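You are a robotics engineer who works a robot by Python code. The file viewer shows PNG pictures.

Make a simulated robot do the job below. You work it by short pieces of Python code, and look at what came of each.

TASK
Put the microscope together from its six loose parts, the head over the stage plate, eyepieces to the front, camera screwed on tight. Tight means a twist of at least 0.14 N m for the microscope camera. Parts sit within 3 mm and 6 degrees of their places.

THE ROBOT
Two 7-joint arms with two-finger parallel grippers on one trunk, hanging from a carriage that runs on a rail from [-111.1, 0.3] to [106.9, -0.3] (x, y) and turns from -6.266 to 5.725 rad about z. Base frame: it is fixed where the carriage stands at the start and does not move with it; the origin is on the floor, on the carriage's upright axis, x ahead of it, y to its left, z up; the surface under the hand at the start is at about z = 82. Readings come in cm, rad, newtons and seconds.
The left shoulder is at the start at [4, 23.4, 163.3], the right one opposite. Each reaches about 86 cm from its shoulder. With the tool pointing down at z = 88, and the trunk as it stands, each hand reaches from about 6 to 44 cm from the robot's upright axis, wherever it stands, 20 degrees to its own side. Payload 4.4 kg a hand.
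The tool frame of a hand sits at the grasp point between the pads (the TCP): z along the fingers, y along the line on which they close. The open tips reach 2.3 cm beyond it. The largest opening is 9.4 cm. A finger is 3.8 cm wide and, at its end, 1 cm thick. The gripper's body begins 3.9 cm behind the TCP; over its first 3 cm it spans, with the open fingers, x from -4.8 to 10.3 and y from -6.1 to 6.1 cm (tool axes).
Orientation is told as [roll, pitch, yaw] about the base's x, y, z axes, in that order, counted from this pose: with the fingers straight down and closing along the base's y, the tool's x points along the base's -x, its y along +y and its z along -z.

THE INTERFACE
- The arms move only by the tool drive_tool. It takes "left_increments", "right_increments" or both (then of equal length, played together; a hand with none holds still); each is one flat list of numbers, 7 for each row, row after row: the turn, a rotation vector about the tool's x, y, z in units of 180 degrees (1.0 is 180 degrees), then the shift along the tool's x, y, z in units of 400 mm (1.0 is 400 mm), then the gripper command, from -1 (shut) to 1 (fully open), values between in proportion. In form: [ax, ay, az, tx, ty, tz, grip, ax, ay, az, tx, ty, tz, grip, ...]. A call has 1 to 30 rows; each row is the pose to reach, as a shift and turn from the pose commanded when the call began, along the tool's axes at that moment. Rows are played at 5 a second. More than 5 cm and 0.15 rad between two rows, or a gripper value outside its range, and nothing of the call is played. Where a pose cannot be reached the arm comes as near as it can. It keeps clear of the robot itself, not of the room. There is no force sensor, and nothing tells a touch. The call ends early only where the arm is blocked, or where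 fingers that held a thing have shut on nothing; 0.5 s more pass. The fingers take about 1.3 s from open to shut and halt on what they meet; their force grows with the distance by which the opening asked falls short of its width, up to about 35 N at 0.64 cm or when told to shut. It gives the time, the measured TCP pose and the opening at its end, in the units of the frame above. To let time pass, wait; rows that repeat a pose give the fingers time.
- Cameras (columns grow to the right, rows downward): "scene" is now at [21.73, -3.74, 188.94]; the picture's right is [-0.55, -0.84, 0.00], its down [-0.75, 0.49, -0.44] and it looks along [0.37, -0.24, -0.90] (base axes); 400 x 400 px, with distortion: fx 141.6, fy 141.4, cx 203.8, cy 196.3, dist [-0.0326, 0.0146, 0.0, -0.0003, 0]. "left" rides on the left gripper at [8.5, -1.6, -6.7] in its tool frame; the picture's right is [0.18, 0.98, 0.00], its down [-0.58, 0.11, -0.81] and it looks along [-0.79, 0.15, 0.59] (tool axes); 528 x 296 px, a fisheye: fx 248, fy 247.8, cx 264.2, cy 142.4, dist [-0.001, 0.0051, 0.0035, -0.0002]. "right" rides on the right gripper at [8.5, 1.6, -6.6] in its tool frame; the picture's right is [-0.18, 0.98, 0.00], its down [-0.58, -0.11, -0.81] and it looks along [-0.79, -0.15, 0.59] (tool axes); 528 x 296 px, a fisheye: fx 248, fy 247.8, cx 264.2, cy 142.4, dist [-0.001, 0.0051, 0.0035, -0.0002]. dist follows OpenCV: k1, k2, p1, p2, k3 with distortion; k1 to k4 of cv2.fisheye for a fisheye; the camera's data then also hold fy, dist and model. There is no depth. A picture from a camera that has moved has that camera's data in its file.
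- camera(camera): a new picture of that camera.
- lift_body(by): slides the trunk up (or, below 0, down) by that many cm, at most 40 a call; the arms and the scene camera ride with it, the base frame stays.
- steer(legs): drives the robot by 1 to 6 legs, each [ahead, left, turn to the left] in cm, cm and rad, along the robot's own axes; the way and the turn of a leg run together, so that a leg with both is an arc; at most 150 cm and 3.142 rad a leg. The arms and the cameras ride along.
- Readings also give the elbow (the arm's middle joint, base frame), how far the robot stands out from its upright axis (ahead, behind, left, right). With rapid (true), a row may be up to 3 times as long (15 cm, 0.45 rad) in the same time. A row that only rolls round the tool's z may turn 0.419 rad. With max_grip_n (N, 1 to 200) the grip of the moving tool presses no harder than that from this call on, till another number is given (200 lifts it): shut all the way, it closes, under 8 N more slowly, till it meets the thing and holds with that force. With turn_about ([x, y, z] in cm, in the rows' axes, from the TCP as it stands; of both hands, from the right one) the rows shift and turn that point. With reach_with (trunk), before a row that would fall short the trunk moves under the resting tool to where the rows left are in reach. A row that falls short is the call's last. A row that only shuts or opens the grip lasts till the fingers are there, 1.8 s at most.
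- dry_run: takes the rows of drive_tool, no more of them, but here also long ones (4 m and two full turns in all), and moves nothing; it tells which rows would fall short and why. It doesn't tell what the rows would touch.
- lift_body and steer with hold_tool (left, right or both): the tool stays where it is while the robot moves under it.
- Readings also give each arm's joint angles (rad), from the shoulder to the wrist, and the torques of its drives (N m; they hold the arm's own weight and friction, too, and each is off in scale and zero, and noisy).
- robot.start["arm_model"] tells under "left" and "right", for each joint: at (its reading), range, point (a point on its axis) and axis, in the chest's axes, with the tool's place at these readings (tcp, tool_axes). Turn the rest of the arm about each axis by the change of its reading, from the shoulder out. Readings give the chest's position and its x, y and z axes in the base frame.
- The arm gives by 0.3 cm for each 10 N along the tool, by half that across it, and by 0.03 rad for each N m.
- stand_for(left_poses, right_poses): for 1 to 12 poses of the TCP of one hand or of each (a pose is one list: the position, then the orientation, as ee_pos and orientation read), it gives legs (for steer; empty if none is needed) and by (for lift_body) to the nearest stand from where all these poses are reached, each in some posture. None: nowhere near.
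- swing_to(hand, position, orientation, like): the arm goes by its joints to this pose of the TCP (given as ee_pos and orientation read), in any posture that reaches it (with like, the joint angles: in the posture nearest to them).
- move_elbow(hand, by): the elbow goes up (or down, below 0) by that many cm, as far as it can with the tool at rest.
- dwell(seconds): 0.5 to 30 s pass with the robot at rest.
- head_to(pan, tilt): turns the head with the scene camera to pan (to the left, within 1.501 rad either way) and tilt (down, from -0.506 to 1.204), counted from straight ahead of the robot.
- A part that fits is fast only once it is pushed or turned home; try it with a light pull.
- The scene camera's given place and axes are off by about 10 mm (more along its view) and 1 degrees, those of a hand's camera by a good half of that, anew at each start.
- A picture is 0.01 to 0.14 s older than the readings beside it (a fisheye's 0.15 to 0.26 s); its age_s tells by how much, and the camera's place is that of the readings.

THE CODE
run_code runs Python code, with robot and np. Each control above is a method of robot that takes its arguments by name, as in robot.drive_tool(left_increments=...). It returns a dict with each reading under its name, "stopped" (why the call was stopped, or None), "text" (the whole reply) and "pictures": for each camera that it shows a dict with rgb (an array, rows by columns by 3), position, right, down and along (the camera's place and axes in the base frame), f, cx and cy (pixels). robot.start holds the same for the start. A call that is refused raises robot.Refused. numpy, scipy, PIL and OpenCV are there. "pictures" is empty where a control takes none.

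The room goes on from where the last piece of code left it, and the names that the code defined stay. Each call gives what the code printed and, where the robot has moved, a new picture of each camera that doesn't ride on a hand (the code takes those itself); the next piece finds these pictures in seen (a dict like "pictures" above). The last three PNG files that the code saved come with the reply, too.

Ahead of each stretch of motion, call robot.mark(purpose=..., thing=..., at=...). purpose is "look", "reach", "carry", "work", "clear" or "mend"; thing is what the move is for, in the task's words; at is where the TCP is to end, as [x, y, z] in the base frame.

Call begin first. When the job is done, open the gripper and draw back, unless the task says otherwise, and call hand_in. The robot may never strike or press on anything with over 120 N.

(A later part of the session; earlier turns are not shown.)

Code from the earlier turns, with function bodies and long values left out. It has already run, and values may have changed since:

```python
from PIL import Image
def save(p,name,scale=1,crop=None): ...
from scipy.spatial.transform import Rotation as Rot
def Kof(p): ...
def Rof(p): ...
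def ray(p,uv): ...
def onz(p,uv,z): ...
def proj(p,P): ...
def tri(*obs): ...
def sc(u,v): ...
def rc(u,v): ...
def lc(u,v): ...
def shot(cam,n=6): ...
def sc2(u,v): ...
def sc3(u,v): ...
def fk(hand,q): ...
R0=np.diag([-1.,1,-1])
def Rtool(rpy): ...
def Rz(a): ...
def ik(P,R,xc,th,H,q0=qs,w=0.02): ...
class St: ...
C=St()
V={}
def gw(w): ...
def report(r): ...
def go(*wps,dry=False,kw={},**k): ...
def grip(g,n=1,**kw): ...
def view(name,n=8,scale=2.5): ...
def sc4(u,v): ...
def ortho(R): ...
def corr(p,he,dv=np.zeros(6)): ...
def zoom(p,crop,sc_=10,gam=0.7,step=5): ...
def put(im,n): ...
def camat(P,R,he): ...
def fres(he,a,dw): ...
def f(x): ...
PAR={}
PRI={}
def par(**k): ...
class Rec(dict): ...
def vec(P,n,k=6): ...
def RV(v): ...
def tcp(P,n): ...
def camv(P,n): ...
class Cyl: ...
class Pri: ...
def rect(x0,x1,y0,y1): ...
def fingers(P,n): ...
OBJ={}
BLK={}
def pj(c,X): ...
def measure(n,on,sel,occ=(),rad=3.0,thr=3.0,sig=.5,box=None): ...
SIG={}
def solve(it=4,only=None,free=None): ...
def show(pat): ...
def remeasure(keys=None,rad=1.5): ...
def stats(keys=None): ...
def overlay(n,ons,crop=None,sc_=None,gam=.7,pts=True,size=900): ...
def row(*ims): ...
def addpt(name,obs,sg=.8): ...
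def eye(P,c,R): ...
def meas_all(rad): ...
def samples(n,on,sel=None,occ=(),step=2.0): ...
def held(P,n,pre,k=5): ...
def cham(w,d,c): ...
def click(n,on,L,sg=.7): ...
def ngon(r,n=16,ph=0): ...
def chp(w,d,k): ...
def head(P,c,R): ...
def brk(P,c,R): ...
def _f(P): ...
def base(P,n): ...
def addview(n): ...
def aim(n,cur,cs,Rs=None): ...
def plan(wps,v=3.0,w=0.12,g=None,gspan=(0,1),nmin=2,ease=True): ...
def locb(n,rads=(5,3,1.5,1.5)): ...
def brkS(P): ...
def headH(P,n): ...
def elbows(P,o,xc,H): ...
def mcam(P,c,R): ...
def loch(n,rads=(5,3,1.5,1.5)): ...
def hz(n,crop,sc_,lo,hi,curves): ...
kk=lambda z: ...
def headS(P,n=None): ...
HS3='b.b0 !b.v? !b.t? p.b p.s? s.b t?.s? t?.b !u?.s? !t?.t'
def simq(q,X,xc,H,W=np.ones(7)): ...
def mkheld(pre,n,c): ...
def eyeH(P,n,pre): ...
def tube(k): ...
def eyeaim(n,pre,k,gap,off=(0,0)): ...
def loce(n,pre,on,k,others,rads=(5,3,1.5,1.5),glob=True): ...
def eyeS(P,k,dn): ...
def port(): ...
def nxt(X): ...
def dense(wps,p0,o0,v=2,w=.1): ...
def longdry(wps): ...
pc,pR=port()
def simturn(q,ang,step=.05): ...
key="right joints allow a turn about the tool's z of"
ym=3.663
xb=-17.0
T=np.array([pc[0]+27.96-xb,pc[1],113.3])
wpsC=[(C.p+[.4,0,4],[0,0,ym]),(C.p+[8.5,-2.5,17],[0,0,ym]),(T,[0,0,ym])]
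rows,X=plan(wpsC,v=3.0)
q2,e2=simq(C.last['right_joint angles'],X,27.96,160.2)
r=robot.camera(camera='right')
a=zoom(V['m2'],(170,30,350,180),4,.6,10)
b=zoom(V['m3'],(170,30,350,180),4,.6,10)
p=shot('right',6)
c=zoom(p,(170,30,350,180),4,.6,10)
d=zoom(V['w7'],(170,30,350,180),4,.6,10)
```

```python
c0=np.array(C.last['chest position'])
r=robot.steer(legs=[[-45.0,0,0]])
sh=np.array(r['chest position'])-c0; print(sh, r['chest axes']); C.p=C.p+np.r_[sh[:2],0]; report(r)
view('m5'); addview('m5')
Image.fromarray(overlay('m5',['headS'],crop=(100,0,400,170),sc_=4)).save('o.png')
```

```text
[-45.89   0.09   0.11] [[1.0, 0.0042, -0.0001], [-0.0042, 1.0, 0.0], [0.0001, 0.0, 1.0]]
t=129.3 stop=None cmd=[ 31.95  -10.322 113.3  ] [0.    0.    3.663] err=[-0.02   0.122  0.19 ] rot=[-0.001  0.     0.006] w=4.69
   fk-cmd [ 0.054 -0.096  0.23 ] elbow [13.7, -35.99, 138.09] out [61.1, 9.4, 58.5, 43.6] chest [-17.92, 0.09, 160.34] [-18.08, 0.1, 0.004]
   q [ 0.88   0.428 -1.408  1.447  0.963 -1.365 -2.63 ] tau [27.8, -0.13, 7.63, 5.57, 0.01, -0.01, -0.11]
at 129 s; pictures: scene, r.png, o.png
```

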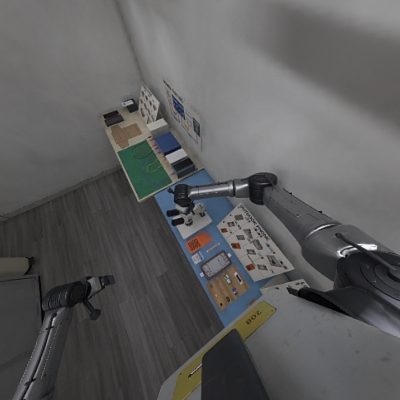

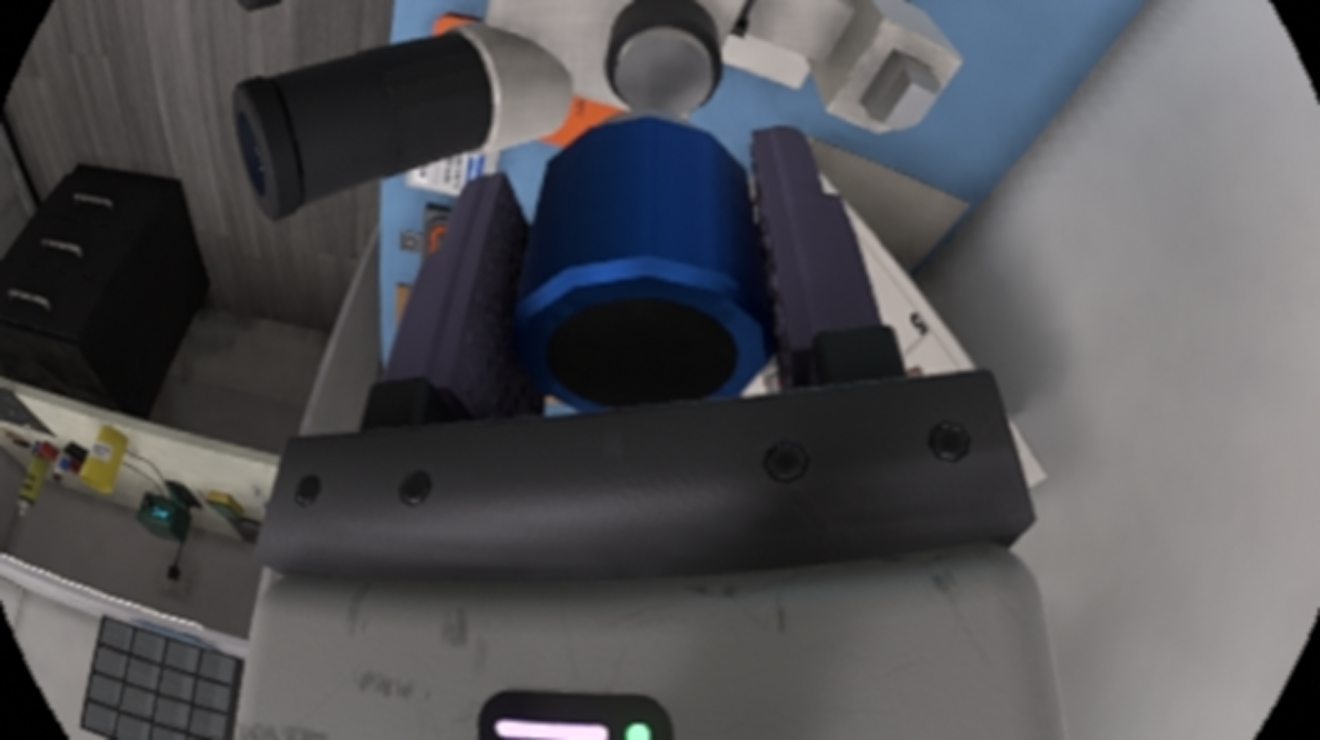

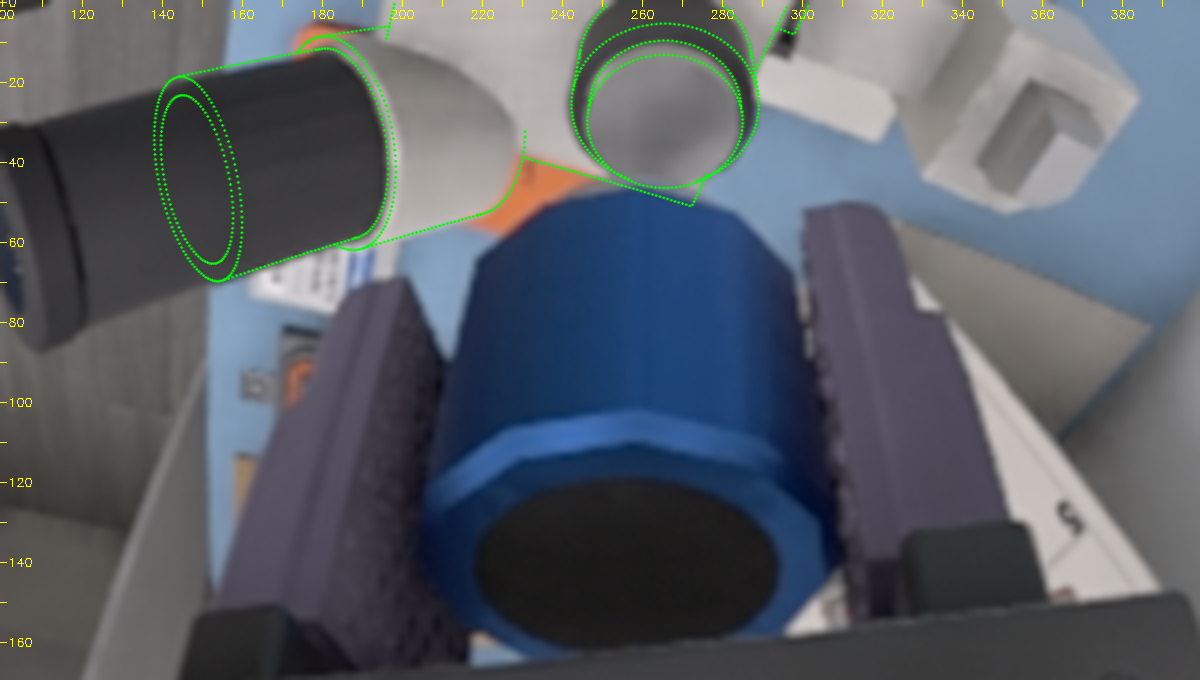

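```python
par(gm0=(-.1,.2),gm1=(0,.1),gm2=(4.08,.06),gm3=(0,.008),gm4=(0,.008))
OBJ['mcH']=lambda P,n: mcam(P,*held(P,n,'gm'))
addview('m4')
for n in ('m4','m5'):
    for rad in (4,3): measure(n,'mcH','m.b l.t'+(' n.b' if n=='m4' else ''),rad=rad,box=lambda u,v:v<157); solve(3,only=[k for k in BLK if k[1]=='mcH'],free='gm?')
print(vec(PAR,'gm',5),[round(SIG[f'gm{i}'],3) for i in range(5)]); print(HS3)
for rad in (4,2.5):
    measure('m5','headS','s.t p.s? t2.s? u2.s? t2.b',occ=['mcH'],rad=rad,box=lambda u,v:not(u>240 and v>39)); solve(3,only=[('m5','headS')],free='vm5_*')
print(vec(PAR,'vm5_'),[round(SIG[f'vm5_{i}'],3) for i in range(3)])
cur=held(PAR,'m5','gm'); print('nose',cur[0],cur[1][:,2],'port',pc,pR[:,2])
Image.fromarray(overlay('m5',['headS','mcH'],crop=(130,0,320,170),sc_=6)).save('o.png')
Image.fromarray(zoom(V['m5'],(230,0,305,60),14,.9)).save('z.png')
```

```text
[-0.084  0.017  3.975  0.002 -0.009] [np.float64(0.007), np.float64(0.007), np.float64(0.009), np.float64(0.001), np.float64(0.001)]
b.b0 !b.v? !b.t? p.b p.s? s.b t?.s? t?.b !u?.s? !t?.t
[ 0.121  0.012  0.092 -0.    -0.    -0.001] [np.float64(0.02), np.float64(0.013), np.float64(0.031)]
nose [ 31.98  -10.254 109.608] [0.01  0.005 1.   ] port [ 32.88  -10.412 106.531] [0.005 0.017 1.   ]
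at 129 s; pictures: o.png, z.png
```

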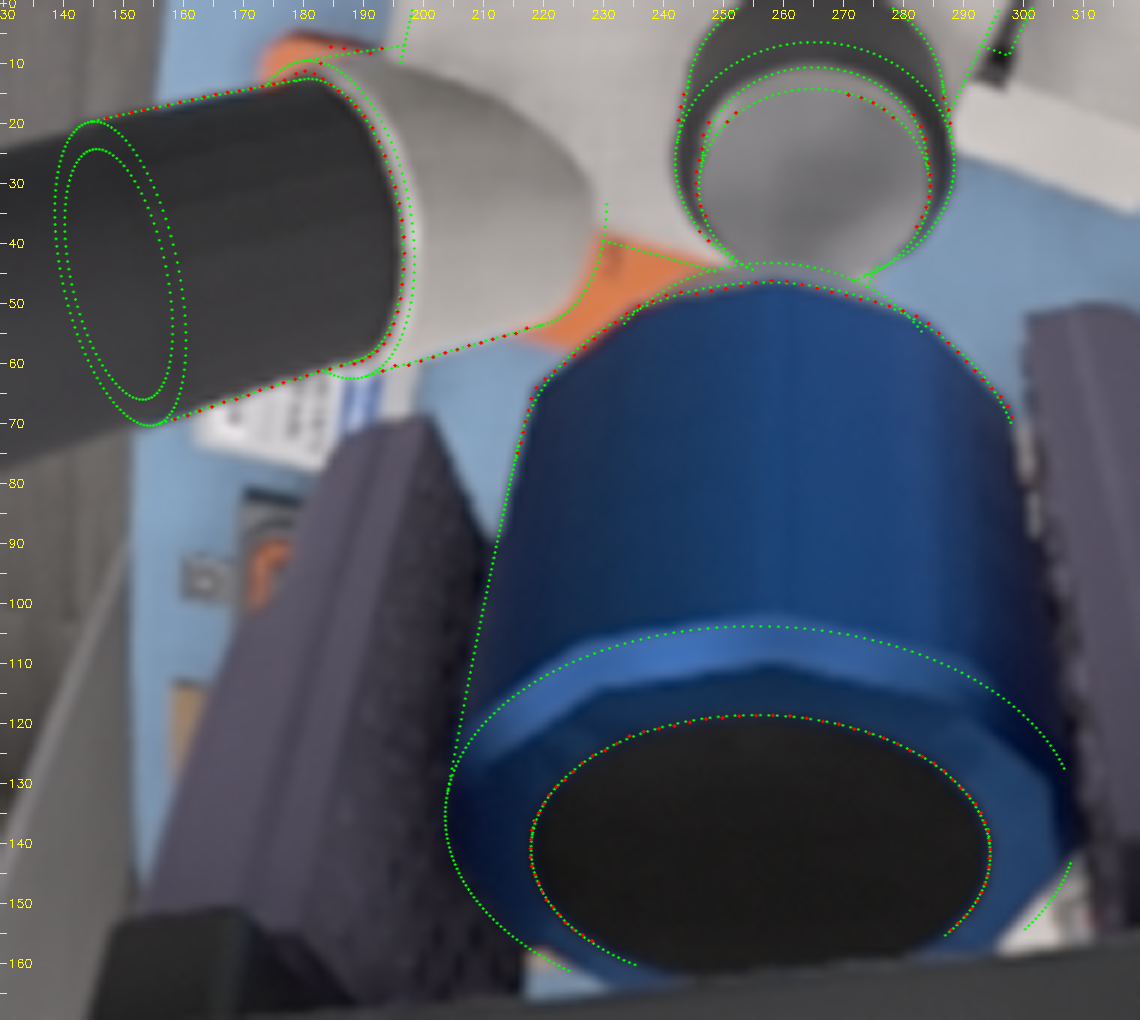

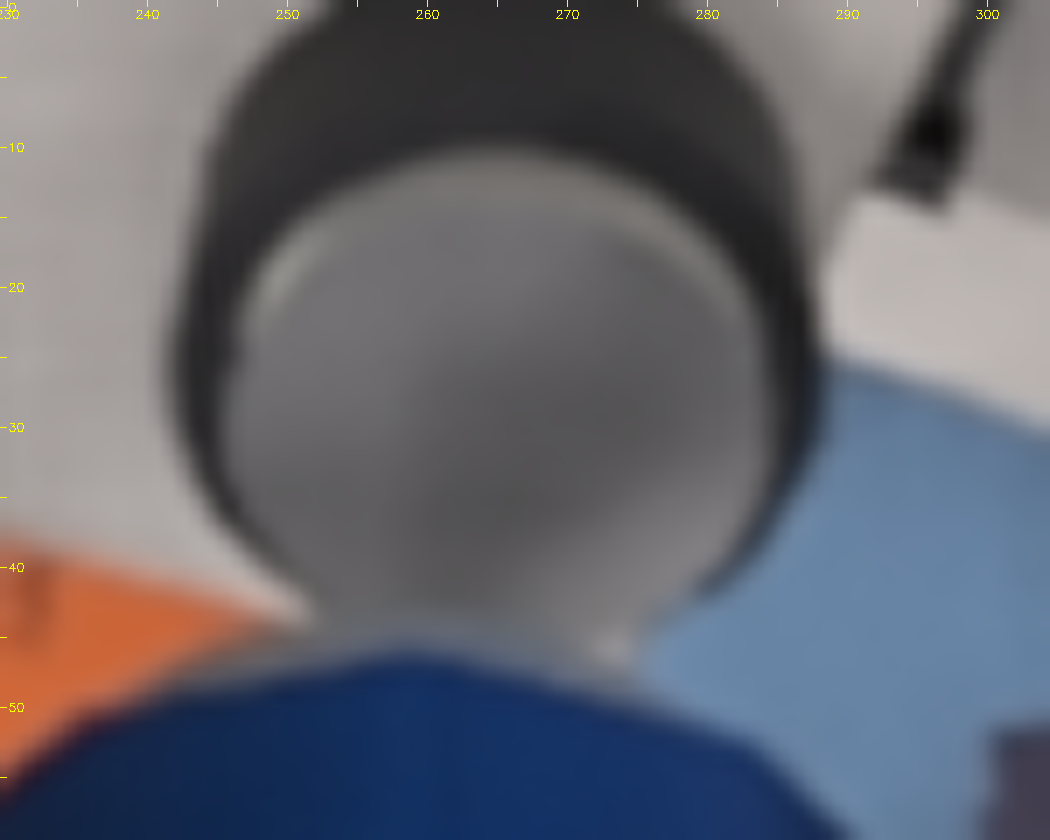

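```python
p_,o_=aim('m5',cur,pc+[0,0,.55]); print(p_,o_)
go((p_,[0,0,3.72]),v=1.0)
def meas(n,sel='s.t p.s? p.b t2.s? u2.s? t2.b !b.t?',box=None,rads=(4,2.5),fit=True):
    view(n); addview(n)
    if fit:
        for i in range(5): PAR[f'g{n}_{i}']=PAR[meas.pre+str(i)]; PRI[f'g{n}_{i}']=(PAR[meas.pre+str(i)],.2 if i<3 else .02)
        meas.pre=f'g{n}_'; GP[n]=meas.pre
        for rad in rads: measure(n,'mcH','m.b l.t',rad=rad,box=lambda u,v:v<157); solve(3,only=[(n,'mcH')],free=f'g{n}_?')
    for rad in rads:
        measure(n,'headS',sel,occ=['mcH'],rad=rad,box=box or (lambda u,v: v<64 or u<165 and v<100)); solve(3,only=[(n,'headS')],free=f'v{n}_*')
    cur=held(PAR,n,meas.pre); print('v',vec(PAR,f'v{n}_'),[round(float(SIG[f'v{n}_{i}']),3) for i in range(3)],'in hand',vec(PAR,meas.pre,5))
    print('nose-port',cur[0]-pc,cur[1][:,2],'tcp-cmd',tcp(PAR,n)[0]-C.p); return cur
meas.pre='gm'; GP={}
OBJ['mcH']=lambda P,n: mcam(P,*held(P,n,GP.get(n,'gm')))
cur=meas('m6')
Image.fromarray(overlay('m6',['headS','mcH'],crop=(130,0,320,170),sc_=6)).save('o.png')
```

```text
[ 32.851 -10.481 110.773] [0.    0.    3.663]
t=131.4 stop=None cmd=[ 32.851 -10.481 110.773] [0.   0.   3.72] err=[0.189 0.201 0.307] rot=[-0.002  0.002  0.   ] w=4.69
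   fk-cmd [ 0.26  -0.037  0.302] elbow [13.82, -34.48, 137.47] out [62.1, 9.4, 58.5, 42.3] chest [-17.96, 0.09, 160.34] [-18.13, 0.09, 0.004]
   q [ 0.871  0.389 -1.422  1.333  0.965 -1.306 -2.737] tau [28.77, -0.26, 7.33, 5.43, 0.04, -0.06, -0.11]
v [-0.153 -0.091 -0.126 -0.001 -0.    -0.002] [0.017, 0.011, 0.027] in hand [-0.096  0.014  3.971  0.003 -0.011]
nose-port [-0.078 -0.036  0.452] [0.014 0.007 1.   ] tcp-cmd [0.036 0.11  0.181]
at 131 s; pictures: scene, r.png, o.png
```

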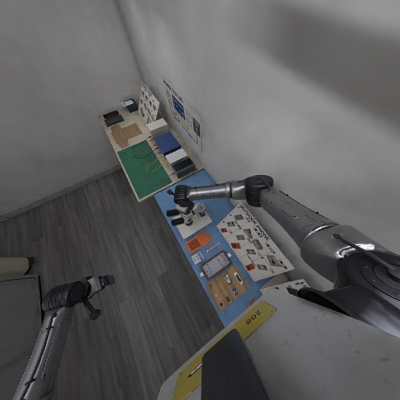

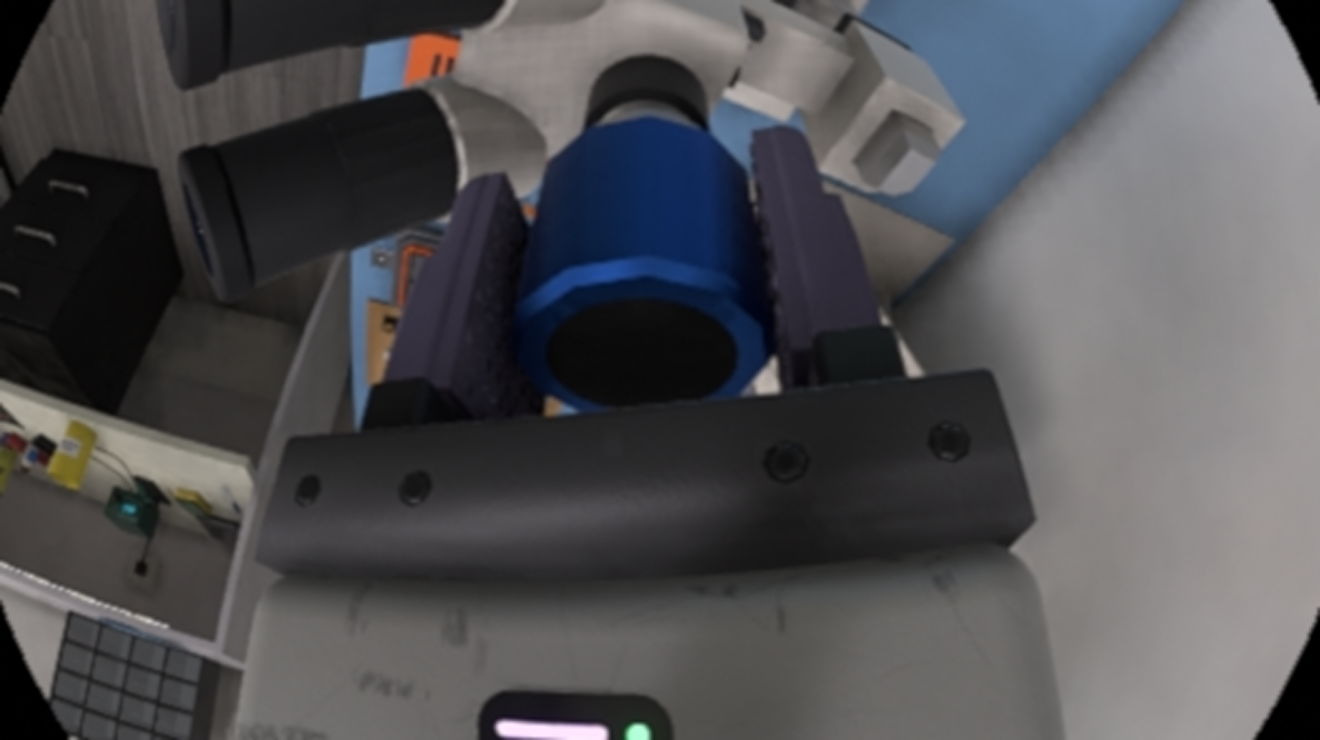

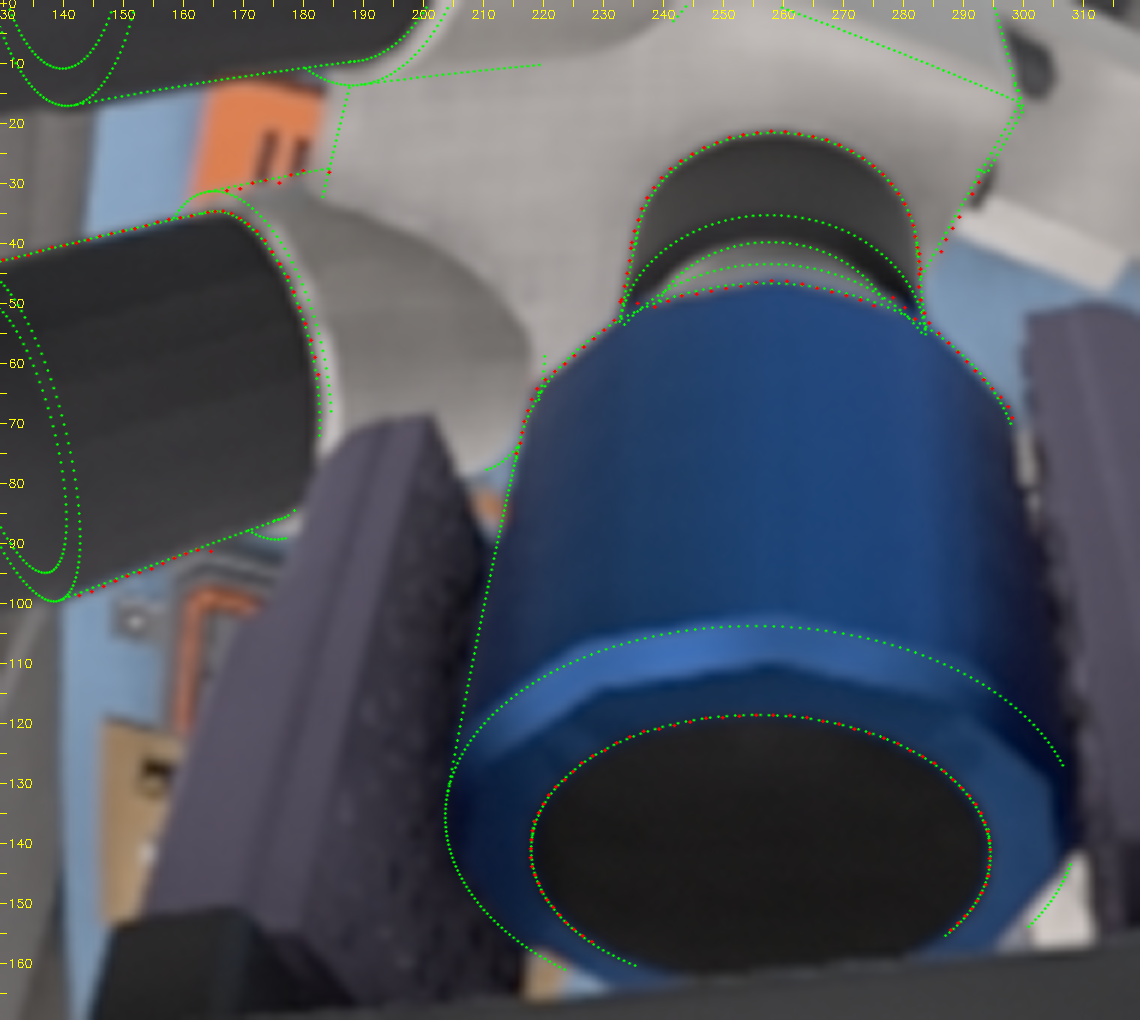

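```python
tau0=np.array(C.last['right_joint torques'])
go((C.p+[.05,.02,-.8],C.rpy),v=.3)
cur=meas('m7'); print(np.array(C.last['right_joint torques'])-tau0)
Image.fromarray(overlay('m7',['headS','mcH'],crop=(130,0,320,170),sc_=6)).save('o.png')
```

```text
t=132.6 stop=None cmd=[ 32.901 -10.461 109.973] [0.   0.   3.72] err=[0.089 0.131 0.457] rot=[-0.004 -0.001  0.   ] w=4.69
   fk-cmd [0.112 0.077 0.408] elbow [13.72, -34.43, 137.63] out [62.1, 9.4, 58.5, 42.0] chest [-17.96, 0.09, 160.35] [-18.13, 0.1, 0.004]
   q [ 0.864  0.38  -1.428  1.316  0.956 -1.293 -2.738] tau [25.61, 1.97, 5.94, 3.31, -0.27, 0.01, -0.12]
v [ 0.023  0.053 -0.003 -0.001 -0.    -0.001] [0.017, 0.011, 0.025] in hand [-0.13   0.031  3.985 -0.003 -0.019]
nose-port [ 0.045  0.016 -0.088] [0.013 0.018 1.   ] tcp-cmd [0.112 0.185 0.454]
[-3.16  2.23 -1.39 -2.12 -0.31  0.07 -0.01]
at 133 s; pictures: scene, r.png, o.png
```

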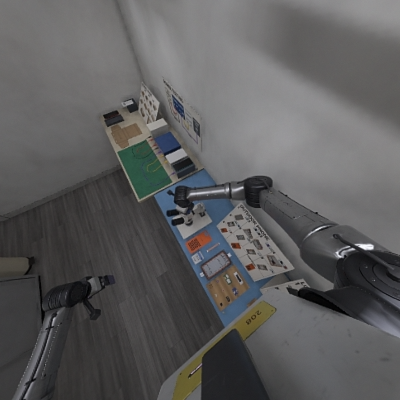

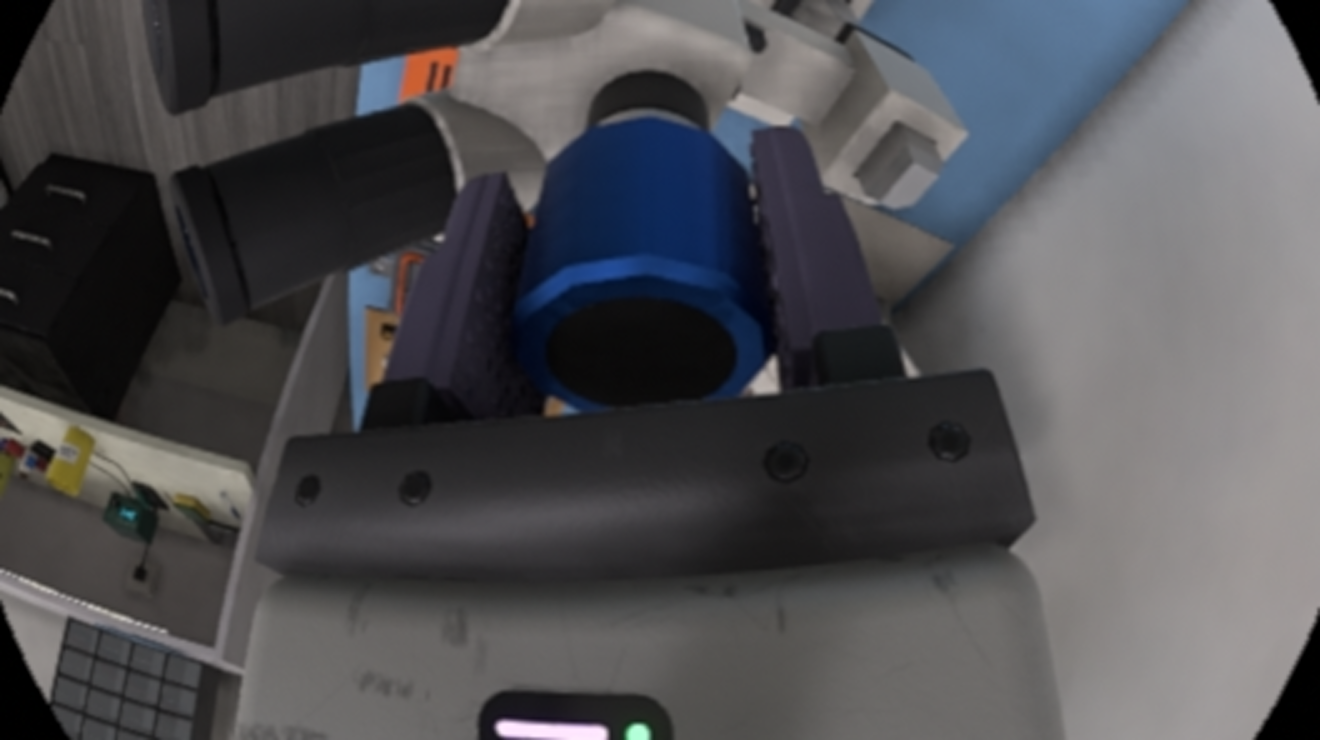

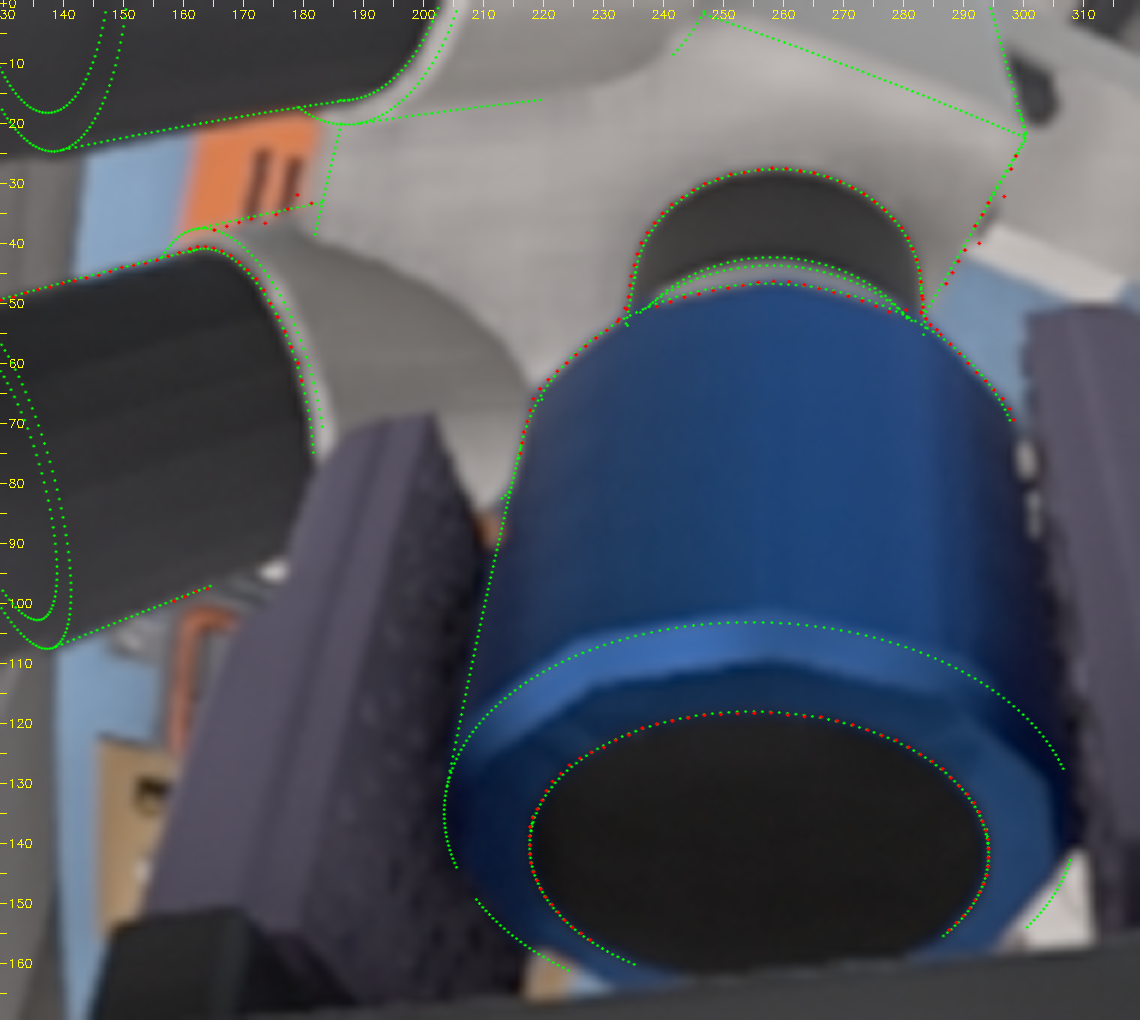

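```python
AX=np.array([.005,.012,1.]); AX/=np.linalg.norm(AX); EC=np.array([-.08,.02,0.])
def screw(ang,dz=0,dxy=(0,0),w=.145,g=None,kw={},dry=False,ease=True,ec=None,gspan=(0,1)):
    # turn about the port axis; ang<0 is clockwise from above
    ec=EC if ec is None else ec
    R=Rtool(C.rpy); ax=np.cross(-R[:,2],AX); n=max(1,int(np.ceil(abs(ang)/w+(.9 if abs(ang)>2*w else 0)))); wt=np.ones(n)
    if abs(ang)>2*w: wt[0]=.6; wt[-1]=.5
    if ease: wt=np.r_[wt,.02]
    ss=np.cumsum(wt)/wt.sum(); piv=np.r_[ec[:2],4.0]; c=C.p+R@piv; rows=[]; X=[]
    for s in ss:
        Rn=Rot.from_rotvec(AX*ang*s).as_matrix()@Rot.from_rotvec(ax*min(1,2*s)).as_matrix()@R; p=c+np.r_[dxy,dz]*s-Rn@piv
        gg=C.g if g is None else C.g+(g-C.g)*np.clip((s-gspan[0])/(gspan[1]-gspan[0]),0,1)
        rows.append(np.r_[Rot.from_matrix(R.T@Rn).as_rotvec()/np.pi,R.T@(p-C.p)/40,gg])
        o=Rot.from_matrix(Rn@R0).as_euler('xyz'); o[2]+=2*np.pi*np.round((C.rpy[2]+ang*s-o[2])/(2*np.pi)); X.append(np.r_[p,o])
    flat=[float(a) for a in np.ravel(rows)]; X=np.array(X)
    q,e=simq(C.last['right_joint angles'],X,C.last['chest position'][0],C.last['chest position'][2]); print('sim q',q.round(2),'elbow y',e[:,1].min().round(1),e[:,1].max().round(1),'rows',len(rows),'allowed',C.last[key])
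    d=robot.dry_run(right_increments=flat)
    if dry or 'every row is in reach' not in d['text']: print('DRY',d['text']); return
    r=robot.drive_tool(right_increments=flat,**kw); C.p=X[-1,:3].copy(); C.rpy=X[-1,3:].copy(); C.g=float(rows[-1][6]); report(r)
    if r['stopped']: print(r['text'])
    return r
robot.mark(purpose='work',thing='microscope camera',at=[float(a) for a in C.p-[0,0,.4]])
screw(-1.55,dz=-.03,kw=dict(max_grip_n=6))
SEL2='p.s? p.b t?.s? t?.b'
cur=meas('m8',sel=SEL2,box=lambda u,v: v<48 or u<160 and v<110)
Image.fromarray(overlay('m8',['headS','mcH'],crop=(130,0,400,170),sc_=4)).save('o.png')
```

```text
sim q [ 0.69  0.33 -1.14  1.3   0.76 -1.43 -1.32] elbow y -34.4 -32.8 rows 13 allowed [5.76, -0.349]
t=135.4 stop=None cmd=[ 32.926 -10.528 109.943] [0.011 0.007 2.17 ] err=[ 0.154 -0.032  0.447] rot=[0.002 0.    0.01 ] w=4.69
   fk-cmd [ 0.116 -0.082  0.426] elbow [10.53, -32.83, 133.18] out [56.7, 9.4, 58.5, 41.3] chest [-17.96, 0.08, 160.34] [-18.13, 0.09, 0.004]
   q [ 0.698  0.333 -1.131  1.311  0.766 -1.442 -1.326] tau [25.04, -0.49, 6.06, 6.84, -0.34, 0.1, -0.06]
v [-0.128  0.103 -0.136  0.     0.    -0.   ] [0.021, 0.045, 0.098] in hand [-0.116  0.005  3.957  0.005 -0.008]
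nose-port [-0.023  0.011 -0.234] [ 0.007 -0.     1.   ] tcp-cmd [0.025 0.071 0.31 ]
at 135 s; pictures: scene, r.png, o.png
```

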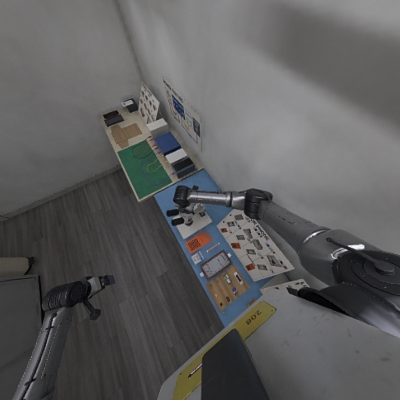

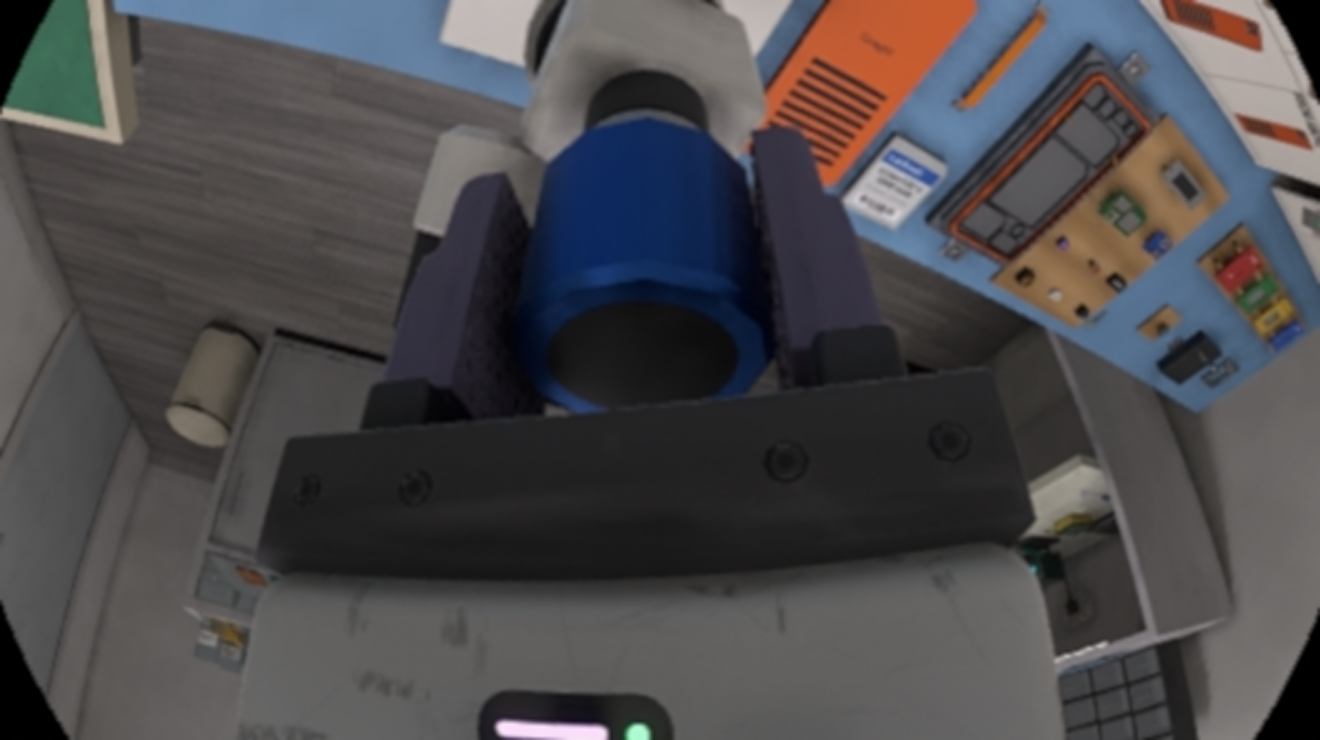

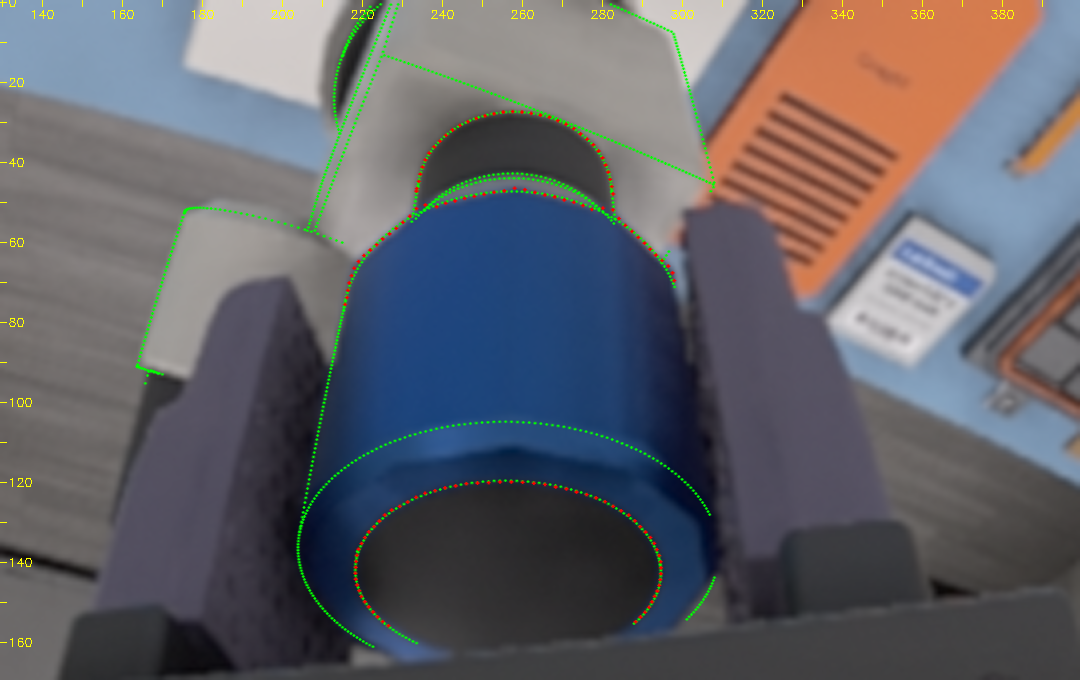

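```python
screw(-2.05,dz=-.04)
cur=meas('m9',sel=SEL2,box=lambda u,v: v<48 or (u<160 or u>345) and v<110)
Image.fromarray(overlay('m9',['headS','mcH'],crop=(130,0,450,170),sc_=4)).save('o.png')
```

```text
sim q [ 0.46  0.15 -0.66  1.3   0.38 -1.61  0.46] elbow y -32.7 -27.2 rows 17 allowed [4.189, -1.92]
t=139.2 stop=None cmd=[ 32.788 -10.503 109.904] [-0.011  0.006  0.12 ] err=[0.022 0.133 0.456] rot=[0.002 0.004 0.001] w=4.71
   fk-cmd [-0.018 -0.315  0.406] elbow [5.26, -27.01, 127.68] out [56.3, 9.4, 58.5, 35.1] chest [-18.12, -0.18, 160.3] [-18.13, 0.1, 0.004]
   q [ 0.466  0.152 -0.656  1.314  0.384 -1.623  0.457] tau [21.94, -0.82, 3.51, 7.09, -0.57, 0.34, -0.07]
v [-0.135  0.006  0.019 -0.002 -0.002  0.003] [0.019, 0.01, 0.036] in hand [-0.136  0.003  3.949  0.006 -0.013]
nose-port [-0.089  0.019 -0.101] [-0.009  0.016  1.   ] tcp-cmd [-0.113  0.138  0.475]
at 139 s; pictures: scene, r.png, o.png
```

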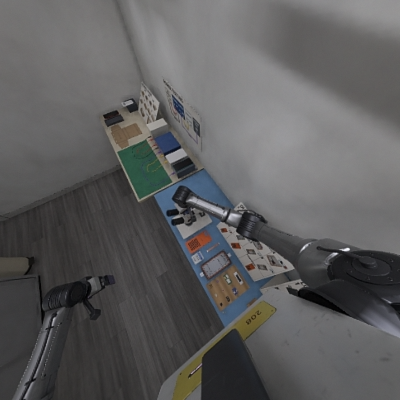

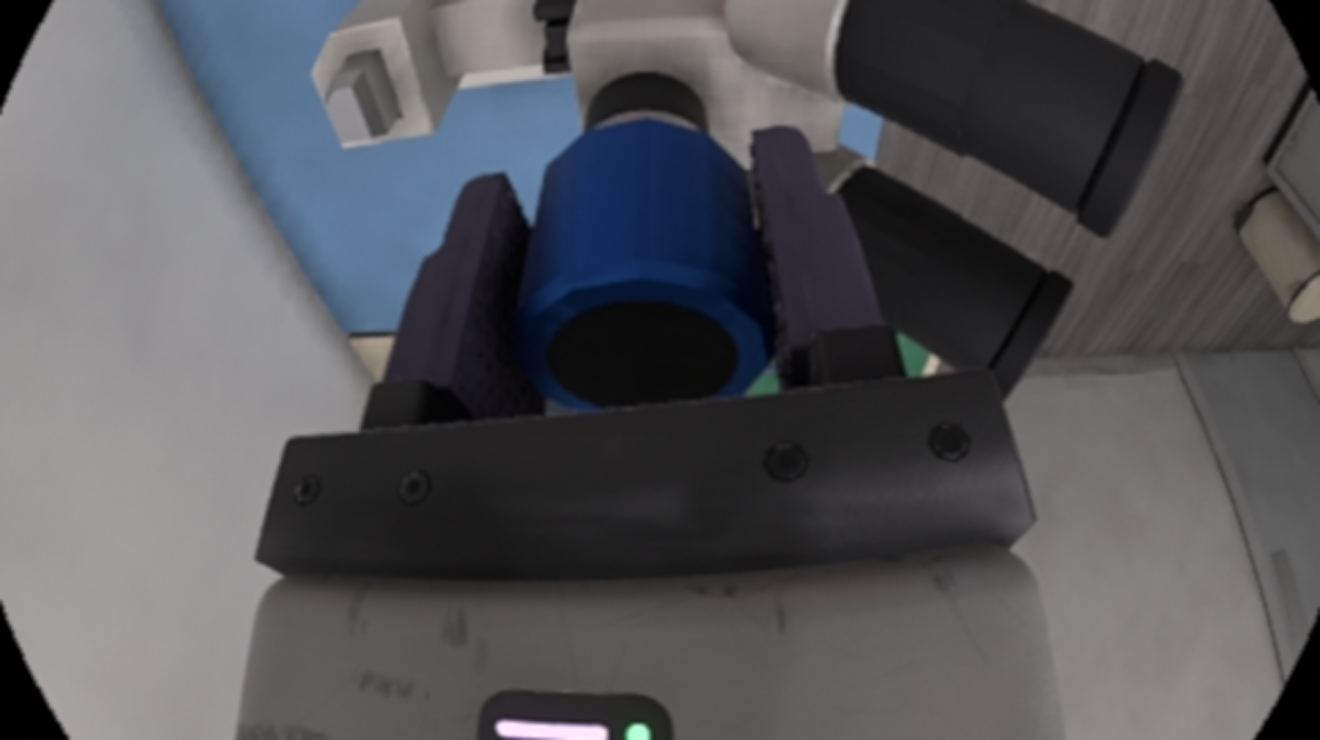

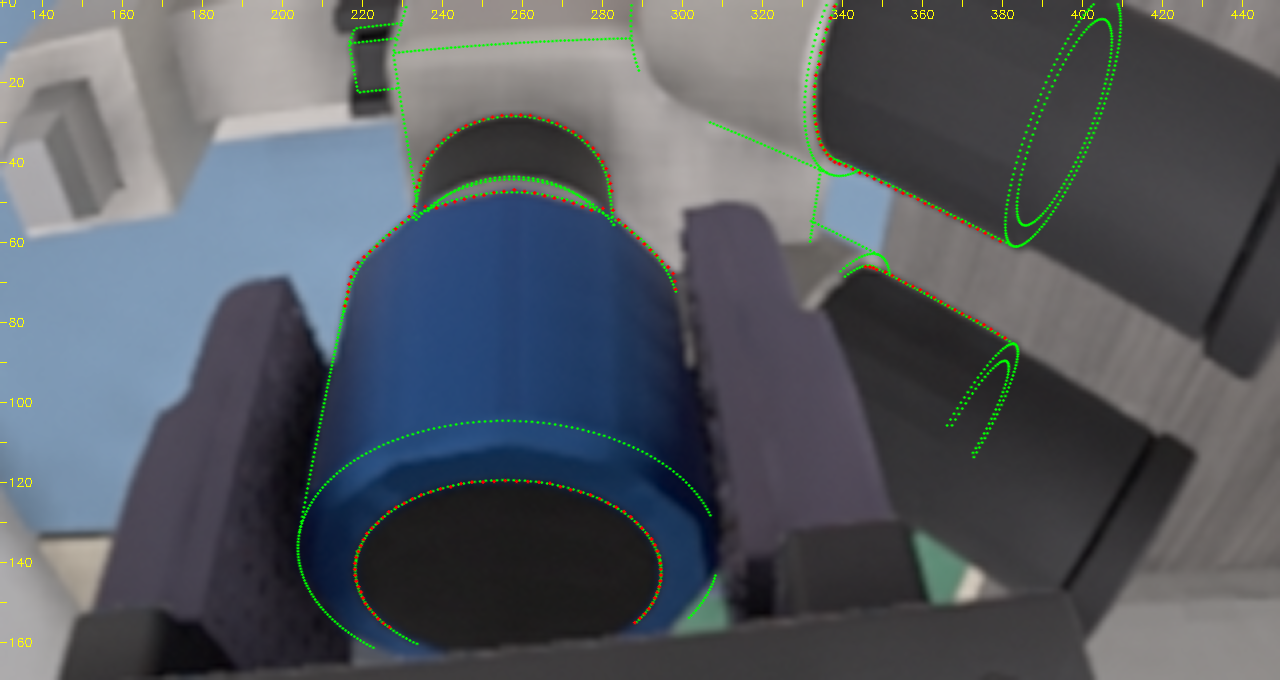

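```python
screw(-1.95,dz=-.02,dxy=(.04,0))
cur=meas('m10',sel=SEL2,box=lambda u,v: v<48 or (u<160 or u>345) and v<110)
Image.fromarray(overlay('m10',['headS','mcH'],crop=(100,0,450,170),sc_=4)).save('o.png')
Image.fromarray(np.vstack([np.hstack([zoom(V[n],(220,15,295,65),9,.8) for n in ns]) for ns in (('m7','m8'),('m9','m10'))])).save('z.png')
```

```text
sim q [ 0.34 -0.16 -0.17  1.29 -0.1  -1.66  2.04] elbow y -26.7 -17.2 rows 16 allowed [2.094, -3.84]
t=142.5 stop=None cmd=[ 32.906 -10.391 109.882] [-0.002 -0.013 -1.83 ] err=[0.034 0.161 0.318] rot=[-0.002 -0.002  0.004] w=4.71
   fk-cmd [-0.065 -0.301  0.309] elbow [1.23, -17.37, 126.82] out [57.1, 9.4, 58.5, 30.0] chest [-18.1, -0.17, 160.35] [-18.13, 0.09, 0.004]
   q [ 0.335 -0.15  -0.175  1.307 -0.094 -1.67   2.037] tau [20.75, -4.25, -0.46, 9.31, -0.23, 0.15, -0.08]
v [0.01  0.028 0.276 0.002 0.001 0.004] [0.018, 0.017, 0.039] in hand [-0.045  0.006  3.872  0.003 -0.014]
nose-port [0.05  0.12  0.073] [0.01  0.024 1.   ] tcp-cmd [0.044 0.189 0.594]
at 142 s; pictures: scene, r.png, o.png, z.png
```

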